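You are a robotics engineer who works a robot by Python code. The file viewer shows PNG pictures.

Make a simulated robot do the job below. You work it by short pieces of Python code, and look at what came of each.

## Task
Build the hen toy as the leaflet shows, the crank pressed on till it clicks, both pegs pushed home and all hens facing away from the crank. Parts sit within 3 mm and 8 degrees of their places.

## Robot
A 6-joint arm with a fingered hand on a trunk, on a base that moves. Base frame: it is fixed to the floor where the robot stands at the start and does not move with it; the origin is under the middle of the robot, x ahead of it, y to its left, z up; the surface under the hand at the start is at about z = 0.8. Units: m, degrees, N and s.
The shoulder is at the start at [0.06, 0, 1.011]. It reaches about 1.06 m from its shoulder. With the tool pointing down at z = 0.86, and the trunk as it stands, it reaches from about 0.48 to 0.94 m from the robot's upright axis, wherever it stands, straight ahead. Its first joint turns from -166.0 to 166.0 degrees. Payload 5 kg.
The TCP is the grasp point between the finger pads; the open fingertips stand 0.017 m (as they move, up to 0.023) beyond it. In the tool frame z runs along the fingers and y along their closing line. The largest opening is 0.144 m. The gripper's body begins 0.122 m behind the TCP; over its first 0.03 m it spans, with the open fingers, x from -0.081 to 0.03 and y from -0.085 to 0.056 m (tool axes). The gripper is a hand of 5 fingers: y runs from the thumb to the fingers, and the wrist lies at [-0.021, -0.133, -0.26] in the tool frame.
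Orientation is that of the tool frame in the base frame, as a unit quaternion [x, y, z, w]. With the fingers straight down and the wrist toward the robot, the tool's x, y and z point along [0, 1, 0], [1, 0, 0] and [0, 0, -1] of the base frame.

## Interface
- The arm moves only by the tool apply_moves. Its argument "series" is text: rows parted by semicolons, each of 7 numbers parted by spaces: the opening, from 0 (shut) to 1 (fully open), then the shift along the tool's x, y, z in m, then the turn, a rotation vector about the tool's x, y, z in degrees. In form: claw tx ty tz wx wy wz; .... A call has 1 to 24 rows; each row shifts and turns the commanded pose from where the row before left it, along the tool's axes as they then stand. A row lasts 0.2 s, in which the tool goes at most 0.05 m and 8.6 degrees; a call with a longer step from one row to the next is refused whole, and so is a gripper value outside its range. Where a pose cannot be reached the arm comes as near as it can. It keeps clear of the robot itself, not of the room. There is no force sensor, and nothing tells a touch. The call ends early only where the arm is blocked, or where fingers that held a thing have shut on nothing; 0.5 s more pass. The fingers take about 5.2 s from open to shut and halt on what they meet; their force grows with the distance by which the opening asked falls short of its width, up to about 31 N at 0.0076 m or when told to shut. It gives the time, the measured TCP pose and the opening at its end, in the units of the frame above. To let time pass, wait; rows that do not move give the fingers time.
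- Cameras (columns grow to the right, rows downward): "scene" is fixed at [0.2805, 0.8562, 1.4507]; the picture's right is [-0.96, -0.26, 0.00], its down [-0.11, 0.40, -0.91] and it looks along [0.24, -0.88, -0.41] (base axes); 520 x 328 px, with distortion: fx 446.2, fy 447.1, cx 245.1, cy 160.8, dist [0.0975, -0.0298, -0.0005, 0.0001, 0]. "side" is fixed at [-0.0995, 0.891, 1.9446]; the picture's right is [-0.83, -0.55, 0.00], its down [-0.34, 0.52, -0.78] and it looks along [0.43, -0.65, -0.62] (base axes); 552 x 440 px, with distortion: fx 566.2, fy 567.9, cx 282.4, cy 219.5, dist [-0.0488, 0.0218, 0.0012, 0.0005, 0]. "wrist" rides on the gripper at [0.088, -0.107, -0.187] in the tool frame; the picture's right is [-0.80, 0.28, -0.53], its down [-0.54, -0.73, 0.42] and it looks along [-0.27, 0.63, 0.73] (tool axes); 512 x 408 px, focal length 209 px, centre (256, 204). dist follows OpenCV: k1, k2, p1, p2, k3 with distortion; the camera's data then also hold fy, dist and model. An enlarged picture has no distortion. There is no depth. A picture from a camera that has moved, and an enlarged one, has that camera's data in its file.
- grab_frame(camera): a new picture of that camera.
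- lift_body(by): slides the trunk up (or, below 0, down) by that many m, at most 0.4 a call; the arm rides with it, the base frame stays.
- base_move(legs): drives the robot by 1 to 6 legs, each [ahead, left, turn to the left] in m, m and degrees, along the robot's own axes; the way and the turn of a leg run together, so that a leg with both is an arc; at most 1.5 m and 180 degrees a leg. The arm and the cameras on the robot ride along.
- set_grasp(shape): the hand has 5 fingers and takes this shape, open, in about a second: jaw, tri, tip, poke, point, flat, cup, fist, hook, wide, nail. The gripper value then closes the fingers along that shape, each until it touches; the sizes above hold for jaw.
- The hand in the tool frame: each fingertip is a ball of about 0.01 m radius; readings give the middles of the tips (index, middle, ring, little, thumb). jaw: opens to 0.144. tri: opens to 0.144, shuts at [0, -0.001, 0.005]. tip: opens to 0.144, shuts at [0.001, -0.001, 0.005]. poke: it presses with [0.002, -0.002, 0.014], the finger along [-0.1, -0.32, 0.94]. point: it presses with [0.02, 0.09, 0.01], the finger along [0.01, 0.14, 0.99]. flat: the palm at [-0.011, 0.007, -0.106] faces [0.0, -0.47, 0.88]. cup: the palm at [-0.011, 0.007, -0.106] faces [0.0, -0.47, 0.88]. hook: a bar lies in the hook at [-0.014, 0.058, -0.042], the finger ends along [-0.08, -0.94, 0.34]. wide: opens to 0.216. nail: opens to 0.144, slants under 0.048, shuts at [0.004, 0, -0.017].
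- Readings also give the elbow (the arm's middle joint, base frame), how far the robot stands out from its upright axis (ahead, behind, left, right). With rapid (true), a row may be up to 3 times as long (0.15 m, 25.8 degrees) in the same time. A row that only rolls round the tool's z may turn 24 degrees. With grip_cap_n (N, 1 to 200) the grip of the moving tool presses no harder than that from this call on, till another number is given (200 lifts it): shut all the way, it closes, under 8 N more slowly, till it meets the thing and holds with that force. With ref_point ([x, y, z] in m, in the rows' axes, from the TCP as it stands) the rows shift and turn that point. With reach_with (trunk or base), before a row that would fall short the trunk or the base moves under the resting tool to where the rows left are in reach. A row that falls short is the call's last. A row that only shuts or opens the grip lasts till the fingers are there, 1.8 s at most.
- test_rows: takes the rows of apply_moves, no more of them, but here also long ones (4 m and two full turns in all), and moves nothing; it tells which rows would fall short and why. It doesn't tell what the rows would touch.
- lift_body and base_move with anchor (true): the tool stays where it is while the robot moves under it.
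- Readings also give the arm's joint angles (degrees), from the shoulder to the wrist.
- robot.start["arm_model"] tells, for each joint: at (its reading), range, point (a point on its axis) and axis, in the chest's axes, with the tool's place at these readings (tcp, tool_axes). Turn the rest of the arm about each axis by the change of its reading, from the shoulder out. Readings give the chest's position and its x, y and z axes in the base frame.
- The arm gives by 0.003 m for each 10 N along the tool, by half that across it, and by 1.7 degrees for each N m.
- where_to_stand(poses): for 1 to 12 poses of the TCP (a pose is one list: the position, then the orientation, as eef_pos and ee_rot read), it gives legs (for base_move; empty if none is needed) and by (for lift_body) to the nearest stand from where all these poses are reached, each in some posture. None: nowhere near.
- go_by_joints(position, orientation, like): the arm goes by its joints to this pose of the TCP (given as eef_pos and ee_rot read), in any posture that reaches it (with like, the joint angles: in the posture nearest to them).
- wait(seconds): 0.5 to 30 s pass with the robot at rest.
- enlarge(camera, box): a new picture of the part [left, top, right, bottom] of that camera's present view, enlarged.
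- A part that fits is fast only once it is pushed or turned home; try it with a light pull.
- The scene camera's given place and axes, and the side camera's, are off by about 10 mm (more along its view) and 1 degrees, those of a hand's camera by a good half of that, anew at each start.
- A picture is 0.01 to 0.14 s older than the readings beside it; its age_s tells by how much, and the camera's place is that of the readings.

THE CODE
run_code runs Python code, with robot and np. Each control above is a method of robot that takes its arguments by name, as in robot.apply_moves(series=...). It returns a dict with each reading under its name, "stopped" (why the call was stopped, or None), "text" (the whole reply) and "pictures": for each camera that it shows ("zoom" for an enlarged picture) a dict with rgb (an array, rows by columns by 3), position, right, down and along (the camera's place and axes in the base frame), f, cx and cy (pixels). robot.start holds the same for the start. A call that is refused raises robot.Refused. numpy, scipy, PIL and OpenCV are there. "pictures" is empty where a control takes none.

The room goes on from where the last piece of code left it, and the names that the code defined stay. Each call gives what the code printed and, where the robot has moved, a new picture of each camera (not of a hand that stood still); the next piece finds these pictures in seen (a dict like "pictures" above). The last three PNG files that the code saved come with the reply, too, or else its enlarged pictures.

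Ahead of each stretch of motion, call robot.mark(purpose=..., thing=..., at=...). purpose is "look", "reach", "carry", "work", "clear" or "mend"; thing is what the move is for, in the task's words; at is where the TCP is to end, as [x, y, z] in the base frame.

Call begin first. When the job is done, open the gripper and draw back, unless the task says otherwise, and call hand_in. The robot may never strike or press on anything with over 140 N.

Request:
begin()

```text
The code runs in /workdir/runs/start0.
time: 0.0
eef_pos: [0.525, -0.1198, 1.1588]
ee_rot: [0.707, 0.707, 0.0, 0.0]
finger_gap: 0.1439
shape: jaw
fingertips: [[0.009, 0.0815, 0.0058], [-0.016, 0.0819, 0.0063], [-0.0392, 0.0827, -0.0001], [-0.0603, 0.0796, -0.0257], [0.0007, -0.0832, 0.0032]]
joint angles: [23.1, -14.1, 0.0, 101.8, -2.9, 68.8, -46.2]
elbow: [0.0164, 0.0183, 1.3678]
trunk travel left (down, up): [-0.42, 0.17]
robot x, y, heading: [0.0006, 0.0007, 0.1]
stands out: [0.633, 0.319, 0.319, 0.319]
chest position: [0.0005, 0.0002, 1.0118]
chest axes: [[1.0, 0.0, -0.0004], [0.0, 1.0, -0.0001], [0.0004, 0.0001, 1.0]]
at 0 s; pictures: scene, wrist, side
```

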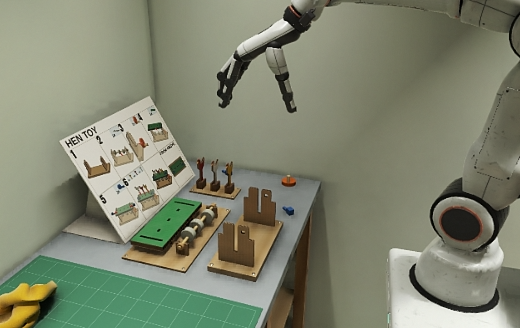

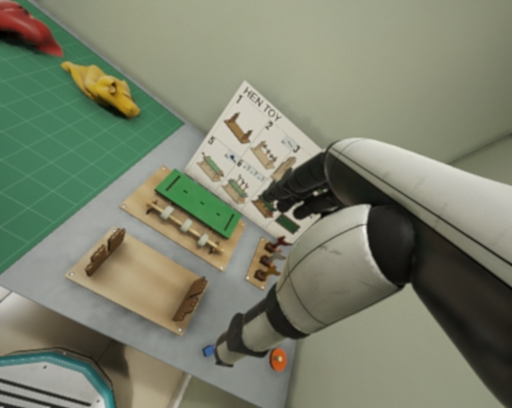

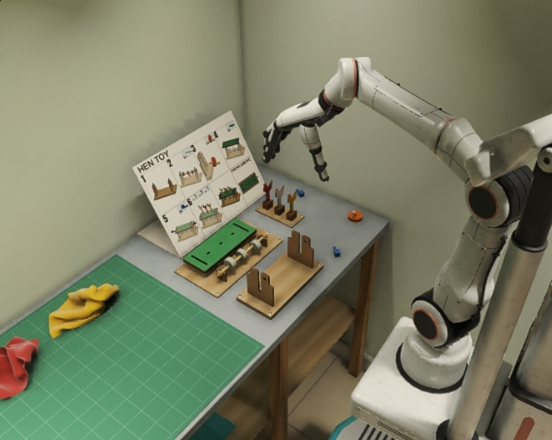

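```python
from PIL import Image
import cv2
def Z(cam, box, name=None):
    r = robot.enlarge(camera=cam, box=box)
    p = r['pictures']['zoom']
    if name: Image.fromarray(p['rgb']).save(name)
    return p
p=Z('scene',[55,90,205,250],'a.png'); print(p['rgb'].shape, {k:v for k,v in p.items() if k!='rgb'})
p=Z('side',[125,105,275,260],'b.png')
p=Z('wrist',[180,75,340,235],'c.png')
print(robot.start.keys()); print(robot.start['arm_model'])
```

```text
(327, 520, 3) {'position': array([0.2805, 0.8562, 1.4507]), 'right': array([-0.965 , -0.2621,  0.    ]), 'down': array([-0.1078,  0.397 , -0.9115]), 'along': array([ 0.2389, -0.8796, -0.4114]), 'f': 918.5, 'cx': 493.6, 'cy': 144.7, 'age_s': 0.08}
dict_keys(['stopped', 'text', 'time', 'eef_pos', 'ee_rot', 'finger_gap', 'shape', 'fingertips', 'joint angles', 'elbow', 'trunk travel left (down, up)', 'robot x, y, heading', 'stands out', 'chest position', 'chest axes', 'pictures', 'arm_model'])
{'at': [23.06, -14.1, 0.0, 101.8, -2.87, 68.81, -46.2], 'range': [[-164.0, 164.0], [-84.0, 118.0], [0.0, 0.0], [2.0, 147.0], [-164.0, 164.0], [-164.0, 164.0], [-172.0, 172.0]], 'point': [[0.0597, -0.0001, -0.1714], [0.0596, -0.0001, 0.0003], [0.0358, 0.01, 0.1032], [0.0151, 0.0187, 0.3529], [0.1343, -0.0321, 0.3973], [0.3908, -0.1413, 0.4085], [0.433, -0.1413, 0.3527]], 'axis': [[0.0004, 0.0001, -1.0], [0.3917, 0.9201, 0.0003], [0.0, 0.0, 0.0], [0.3917, 0.9201, 0.0003], [0.9193, -0.3914, 0.0404], [0.8002, 0.5993, -0.0229], [0.6021, 0.0001, -0.7984]], 'slides': [False, False, False, False, False, False, False], 'tcp': [0.5242, -0.1199, 0.1484], 'tool_axes': [[0.0001, 1.0, 0.0002], [1.0, -0.0001, 0.0004], [0.0004, 0.0002, -1.0]]}
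at 0 s; pictures: a.png, b.png, c.png
```

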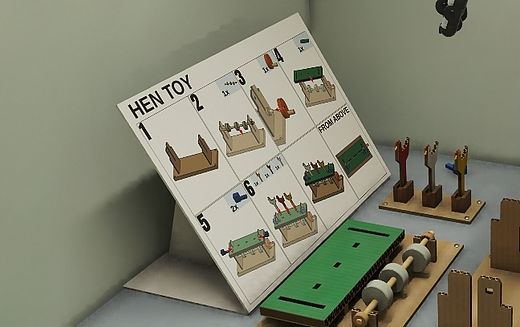

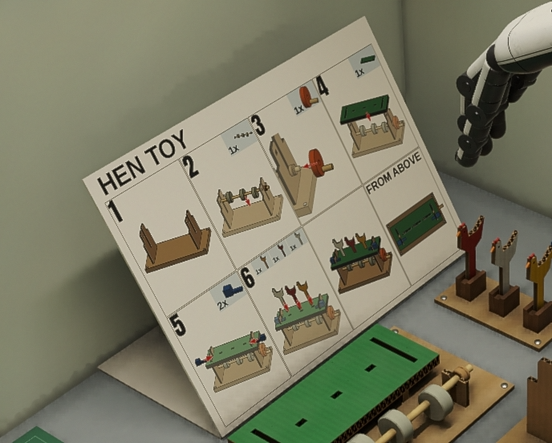

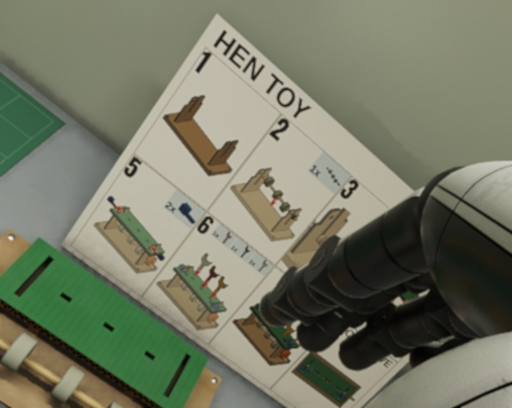

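```python
def ZZ(cam, box, name=None, s=2):
    p=Z(cam,box)
    if name: Image.fromarray(cv2.resize(p['rgb'],None,fx=s,fy=s,interpolation=cv2.INTER_CUBIC)).save(name)
    return p
ZZ('side',[140,135,225,203],'a.png')
ZZ('side',[185,120,270,188],'b.png')
ZZ('side',[160,180,245,248],'c.png')
```

```text
at 0 s; pictures: a.png, b.png, c.png
```

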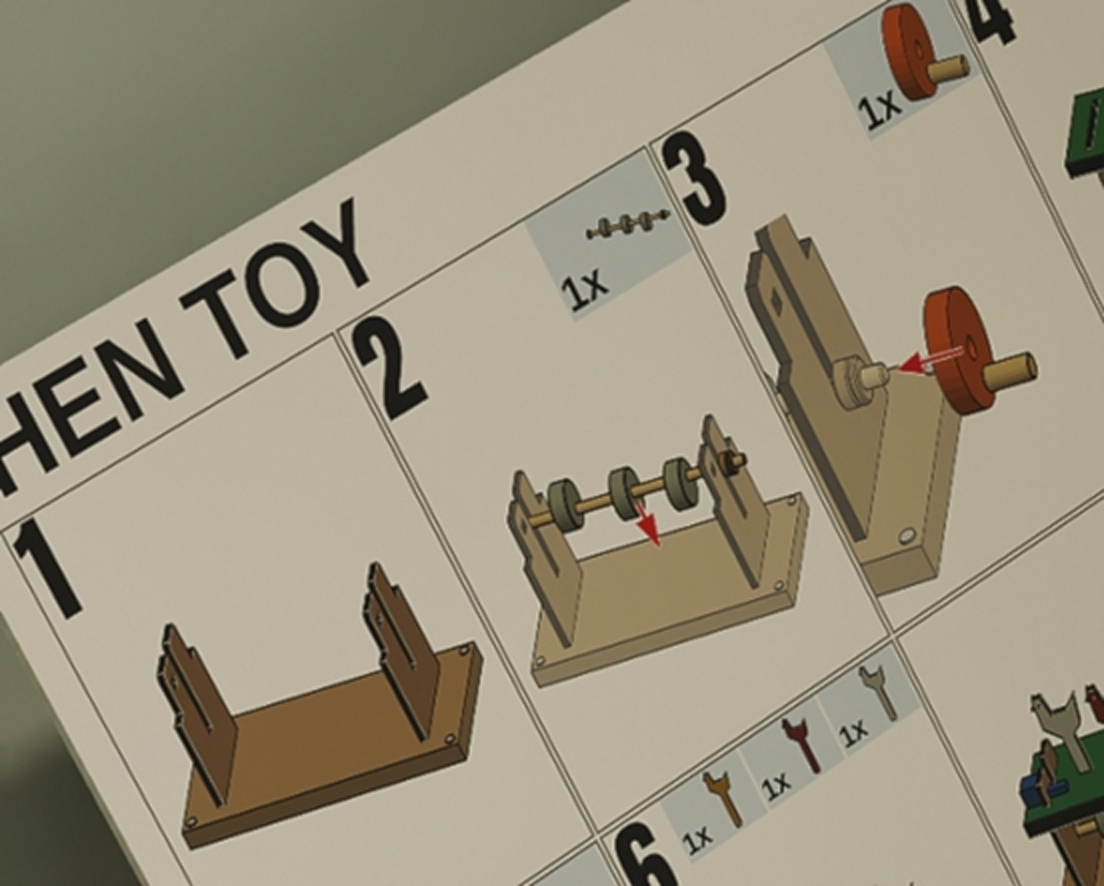

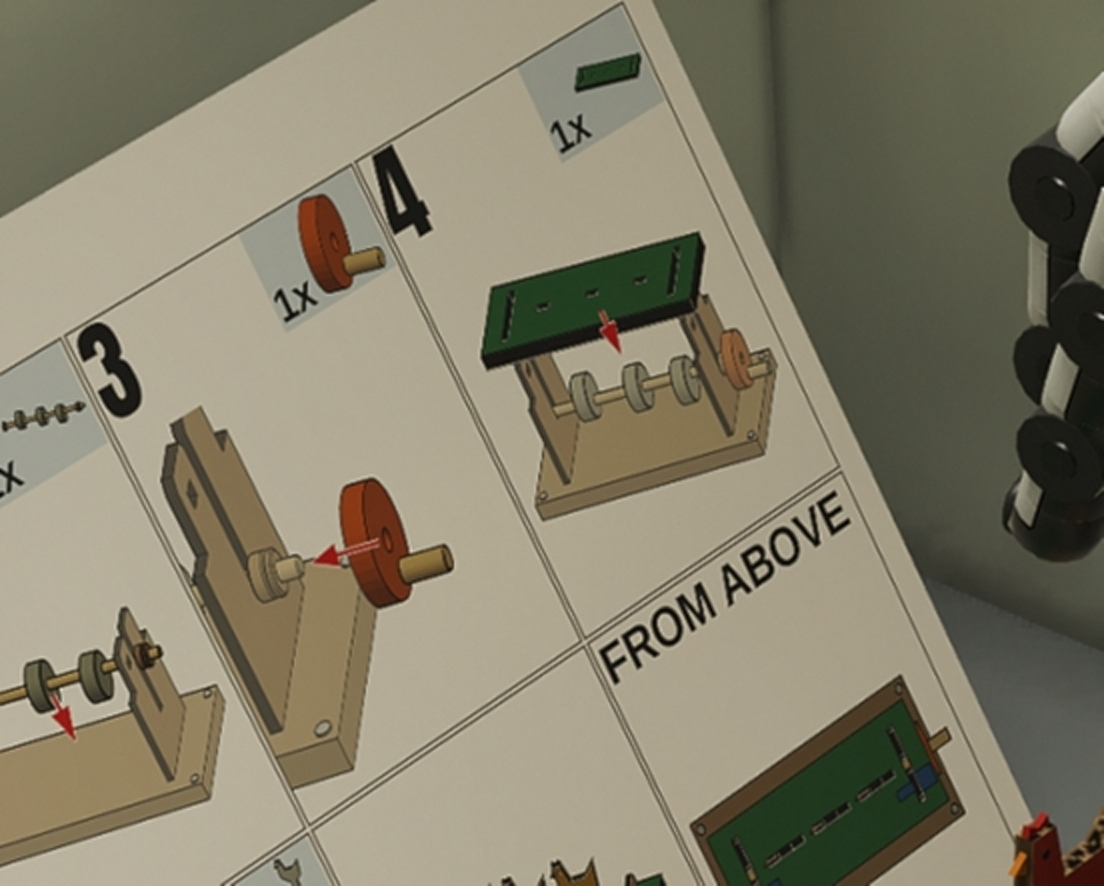

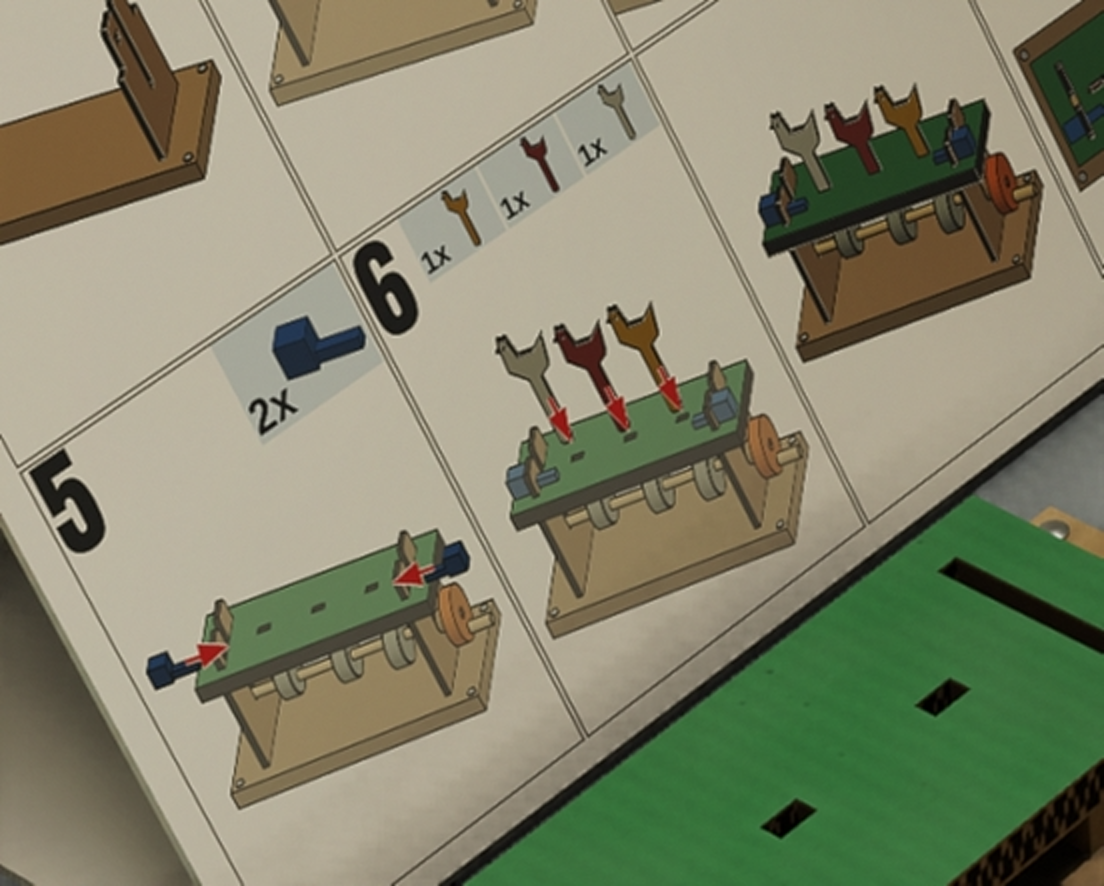

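```python
S1=ZZ('side',[232,228,327,322],'a.png')
S2=ZZ('side',[172,212,287,302],'b.png')
S3=ZZ('side',[245,170,330,238],'c.png')
```

```text
at 0 s; pictures: a.png, b.png, c.png
```

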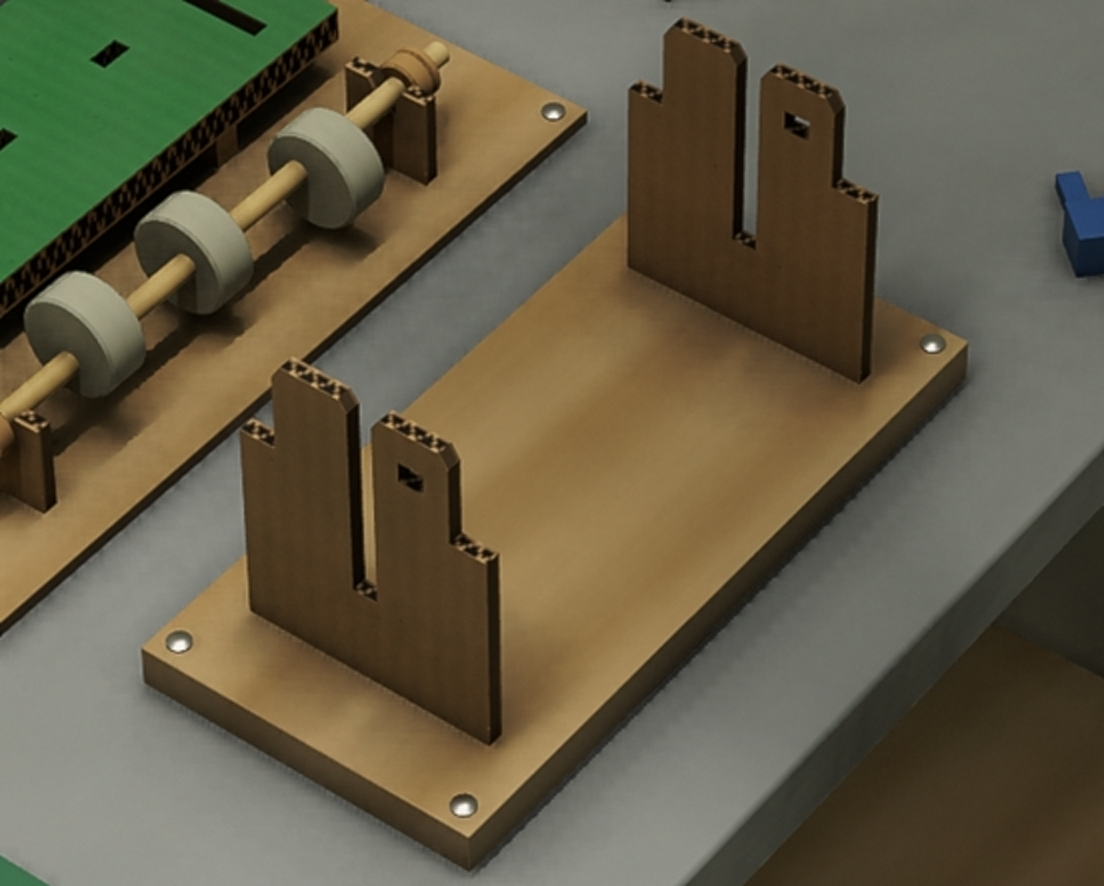

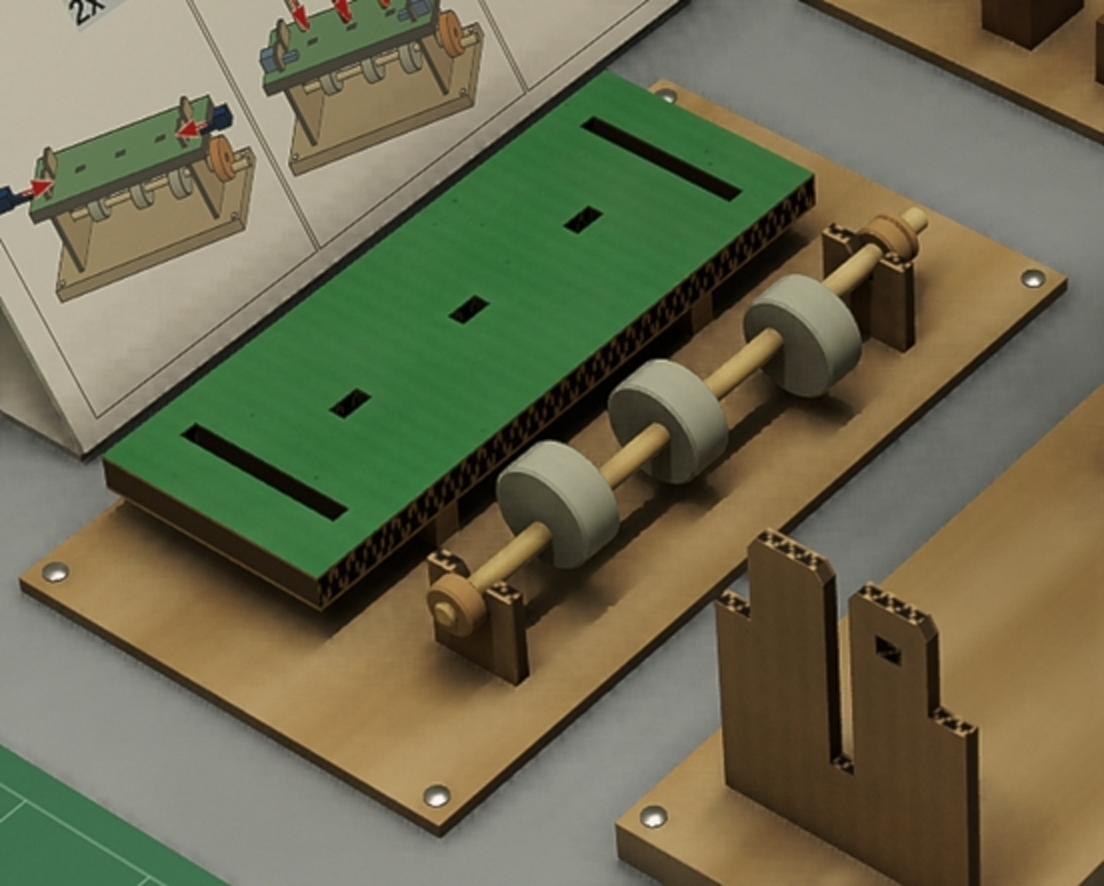

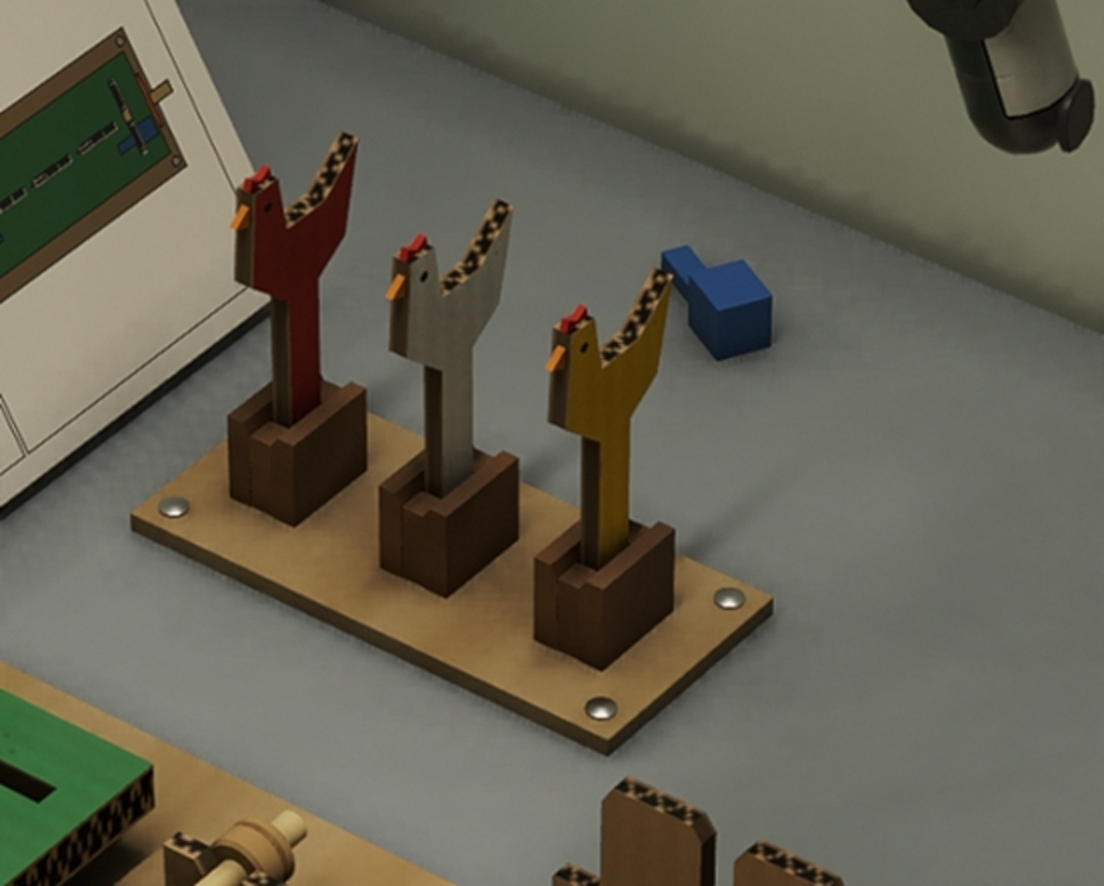

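```python
C1=ZZ('scene',[190,182,300,285],'a.png')
C2=ZZ('scene',[118,190,235,275],'b.png')
C3=ZZ('scene',[175,150,262,205],'c.png')
```

```text
at 0 s; pictures: a.png, b.png, c.png
```

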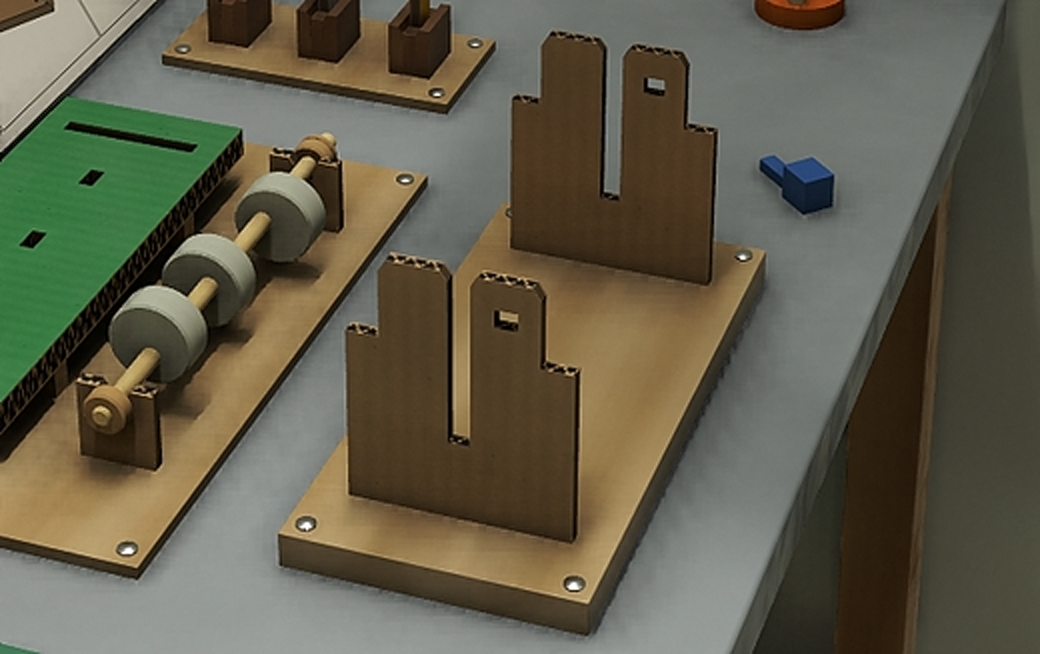

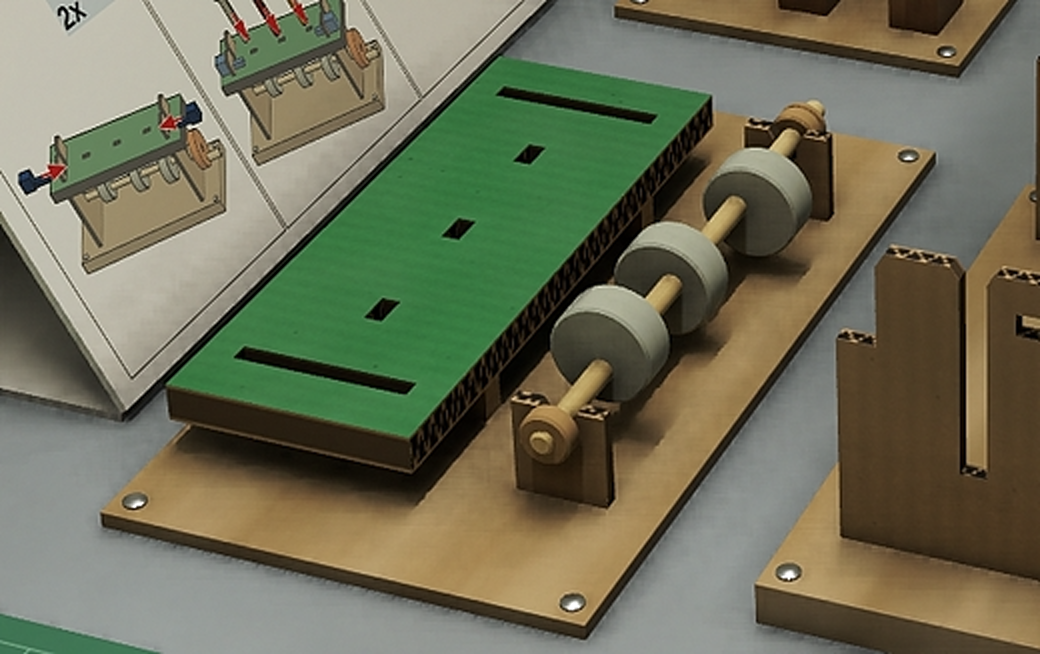

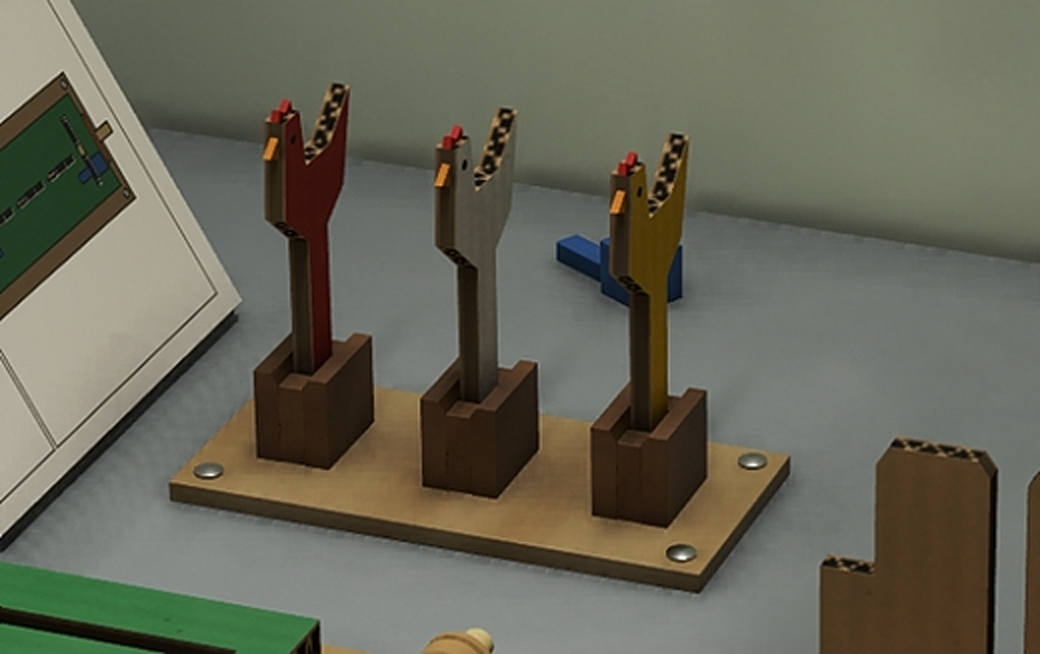

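```python
C4=ZZ('scene',[245,168,332,222],'a.png')
S4=ZZ('side',[300,198,385,266],'b.png')
S5=ZZ('side',[200,160,285,228],'c.png')
```

```text
at 0 s; pictures: a.png, b.png, c.png
```

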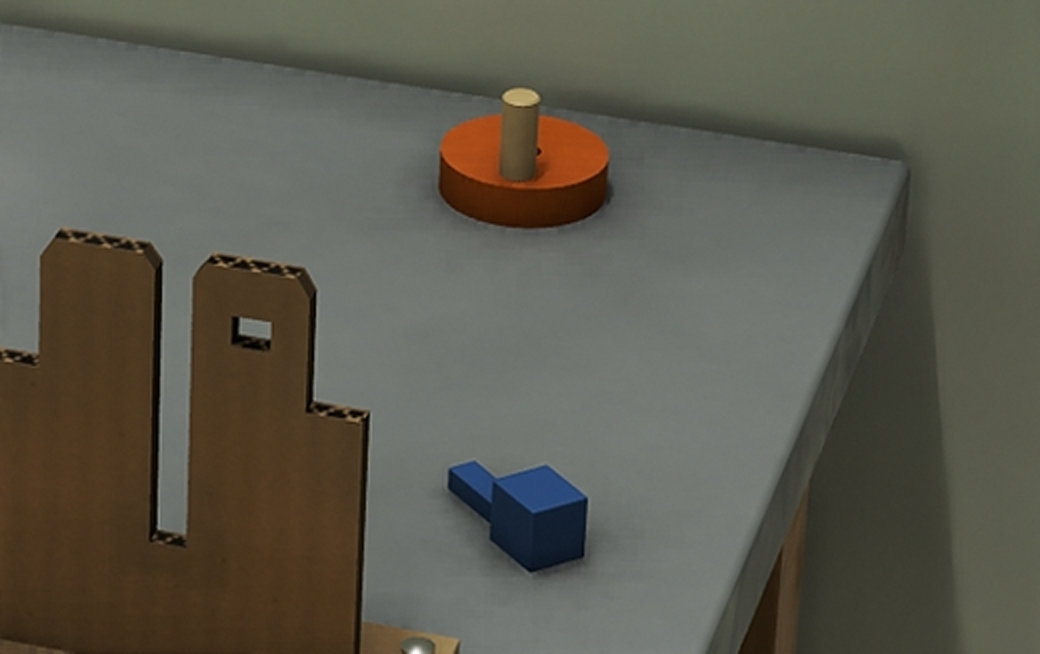

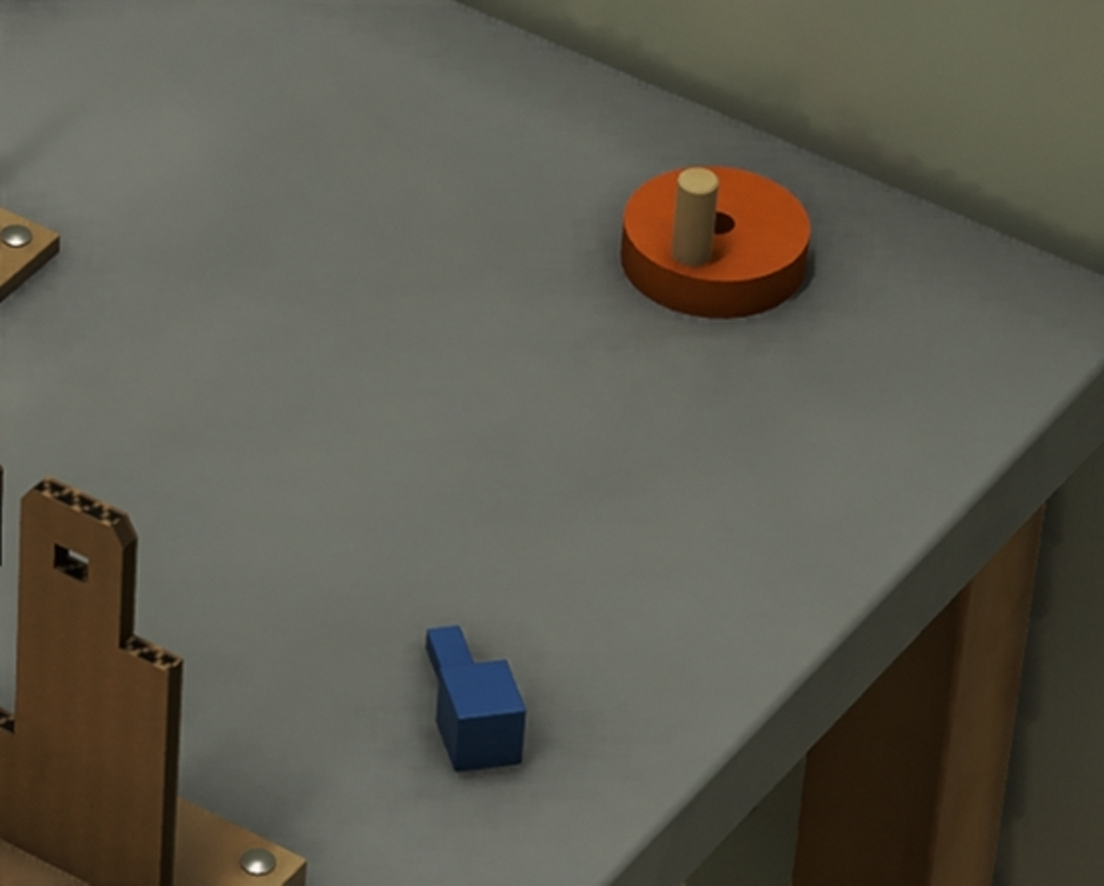

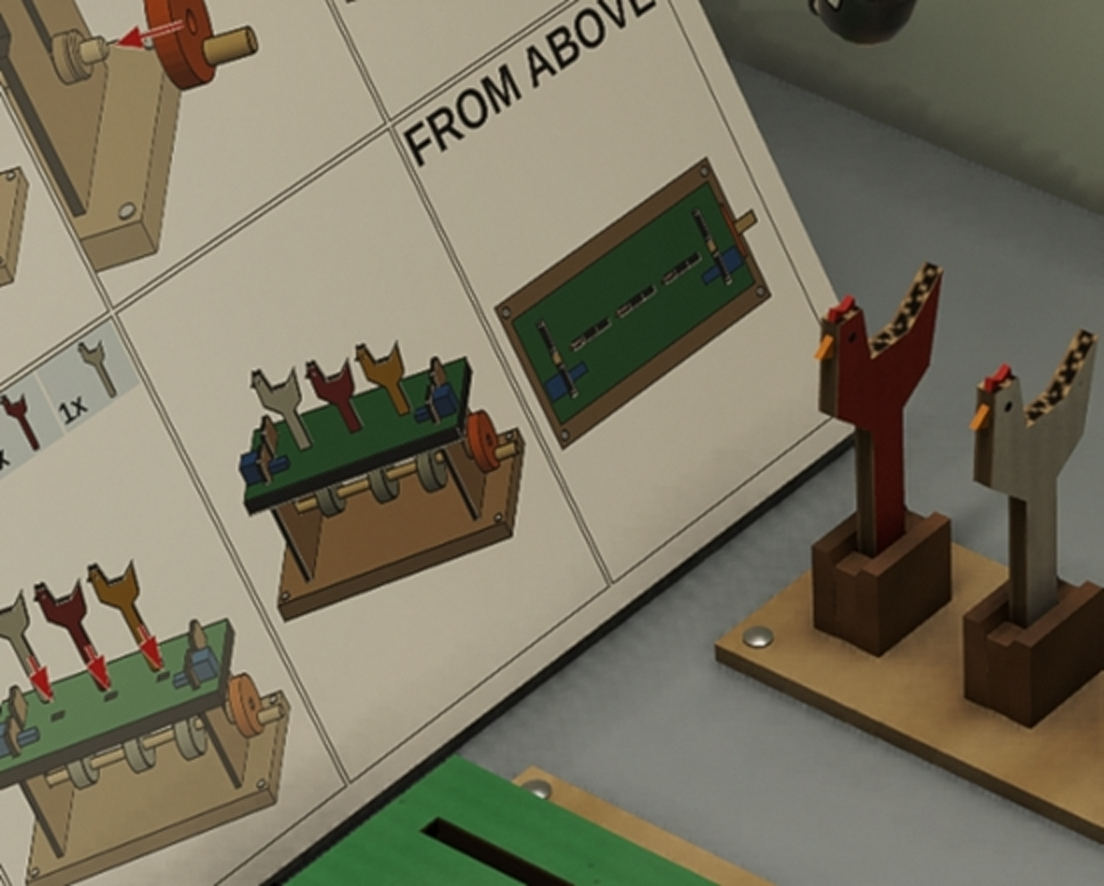

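```python
W1=ZZ('wrist',[55,215,215,342],'a.png')
W2=ZZ('wrist',[112,160,255,275],'b.png')
W3=ZZ('wrist',[175,225,335,385],'c.png')
for p in (W1,S1,C1): print({k:v for k,v in p.items() if k!='rgb'}, p['rgb'].shape)
print({k:v for k,v in robot.start['pictures']['wrist'].items() if k!='rgb'})
```

```text
{'position': array([ 0.4185, -0.0322,  1.3469]), 'right': array([ 0.2843, -0.7965,  0.5337]), 'down': array([-0.7258, -0.5426, -0.4231]), 'along': array([ 0.6265, -0.2671, -0.7323]), 'f': 669.7, 'cx': 643.2, 'cy': -34.4, 'age_s': 0.044} (408, 512, 3)
{'position': array([-0.0995,  0.891 ,  1.9446]), 'right': array([-0.8338, -0.552 ,  0.    ]), 'down': array([-0.3437,  0.5192, -0.7825]), 'along': array([ 0.432 , -0.6525, -0.6226]), 'f': 2670.1, 'cx': 289.7, 'cy': -39.9, 'age_s': 0.091} (443, 552, 3)
{'position': array([0.2805, 0.8562, 1.4507]), 'right': array([-0.965 , -0.2621,  0.    ]), 'down': array([-0.1078,  0.397 , -0.9115]), 'along': array([ 0.2389, -0.8796, -0.4114]), 'f': 1432.2, 'cx': 260.1, 'cy': -67.8, 'age_s': 0.08} (327, 520, 3)
{'position': array([ 0.4185, -0.0322,  1.3469]), 'right': array([ 0.2843, -0.7965,  0.5337]), 'down': array([-0.7258, -0.5426, -0.4231]), 'along': array([ 0.6265, -0.2671, -0.7323]), 'f': 209.3, 'cx': 256.0, 'cy': 204.0, 'age_s': 0.044}
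at 0 s; pictures: a.png, b.png, c.png
```

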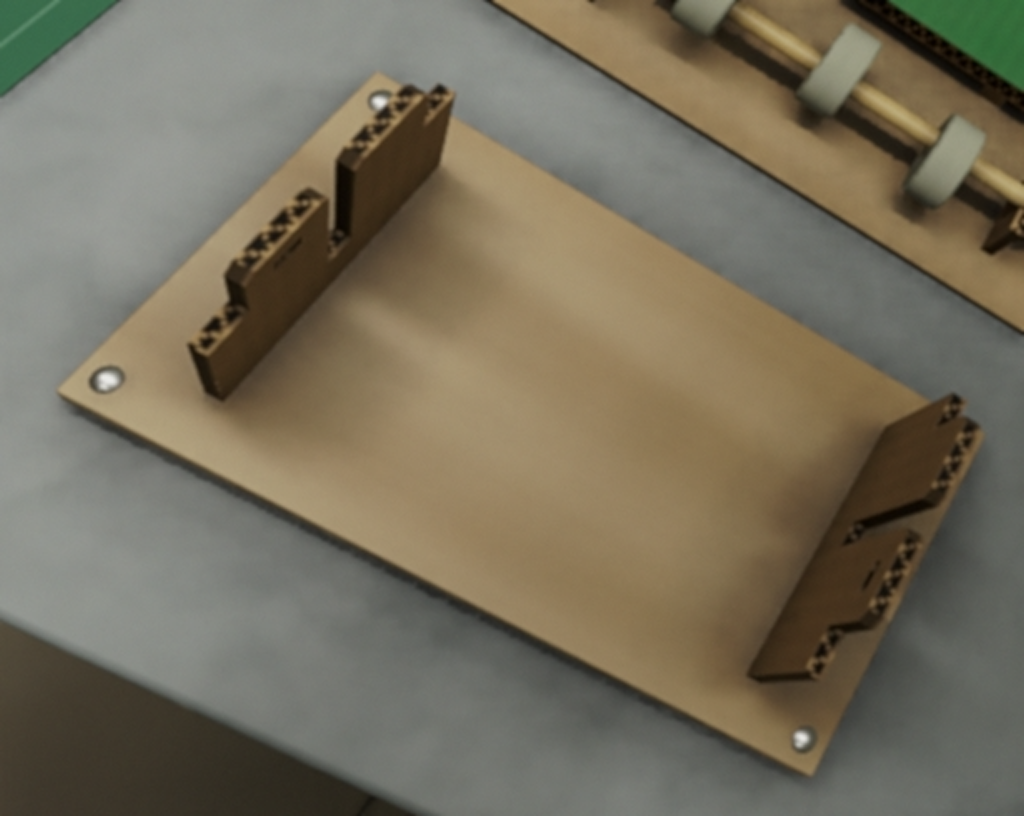

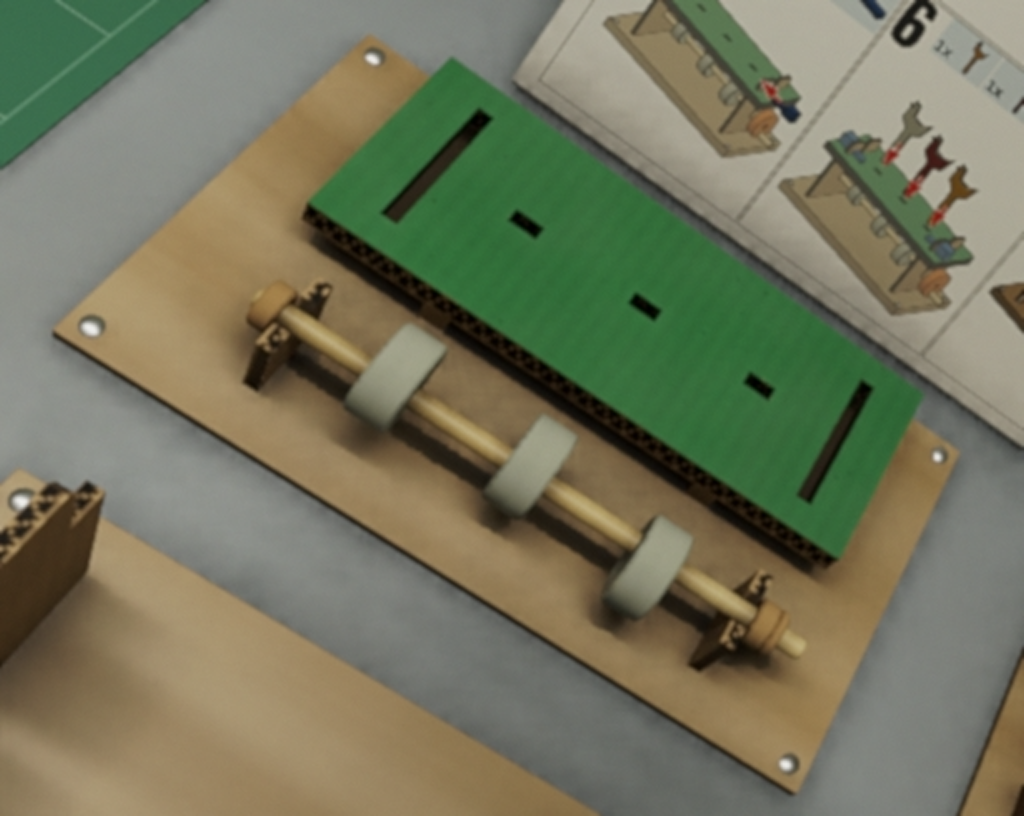

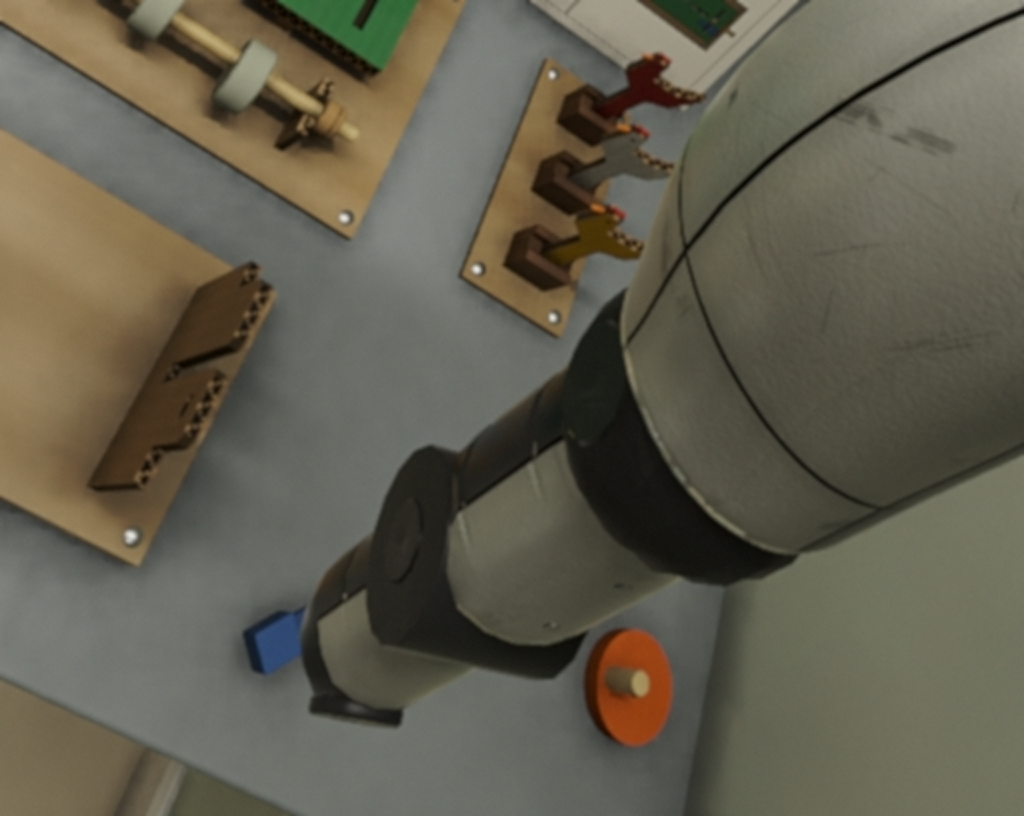

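```python
HS=ZZ('side',[250,110,340,185],'a.png')
HC=ZZ('scene',[208,55,305,118],'b.png')
from scipy.spatial.transform import Rotation as Rot
from scipy.optimize import least_squares
np.set_printoptions(precision=4, suppress=True, linewidth=150)
def camR(p):
    M=np.array([p['right'],p['down'],p['along']]).T
    U,_,Vt=np.linalg.svd(M); return U@Vt
def proj0(p,X,s=2):
    c=(np.atleast_2d(X)-p['position'])@camR(p)
    return s*np.stack([p['f']*c[:,0]/c[:,2]+p['cx'],p['f']*c[:,1]/c[:,2]+p['cy']],1)
st=robot.start
R0=Rot.from_quat(st['ee_rot']).as_matrix(); P0=np.array(st['eef_pos'])
tips=np.array(st['fingertips'])@R0.T+P0
print(tips); print(proj0(HS,tips)); print(proj0(HC,tips)); print(proj0(W3,tips))
print(st['ee_rot'], st['eef_pos'])
```

```text
[[ 0.6065 -0.1108  1.153 ]
 [ 0.6069 -0.1358  1.1525]
 [ 0.6077 -0.159   1.1589]
 [ 0.6046 -0.1801  1.1845]
 [ 0.4418 -0.1191  1.1556]]
[[238.9625 632.3076]
 [302.1624 581.9141]
 [357.7954 509.1468]
 [422.1419 371.7755]
 [916.4479 842.9693]]
[[128.4786 443.1845]
 [161.0279 415.363 ]
 [187.7461 361.7538]
 [225.4693 232.9698]
 [860.5207 477.3868]]
[[ 564.9682 -151.7446]
 [ 636.976  -100.6436]
 [ 717.5499  -66.4696]
 [ 843.3536  -53.1226]
 [ 359.6268  560.0374]]
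[0.707, 0.707, 0.0, 0.0] [0.525, -0.1198, 1.1588]
at 0 s; pictures: a.png, b.png
```

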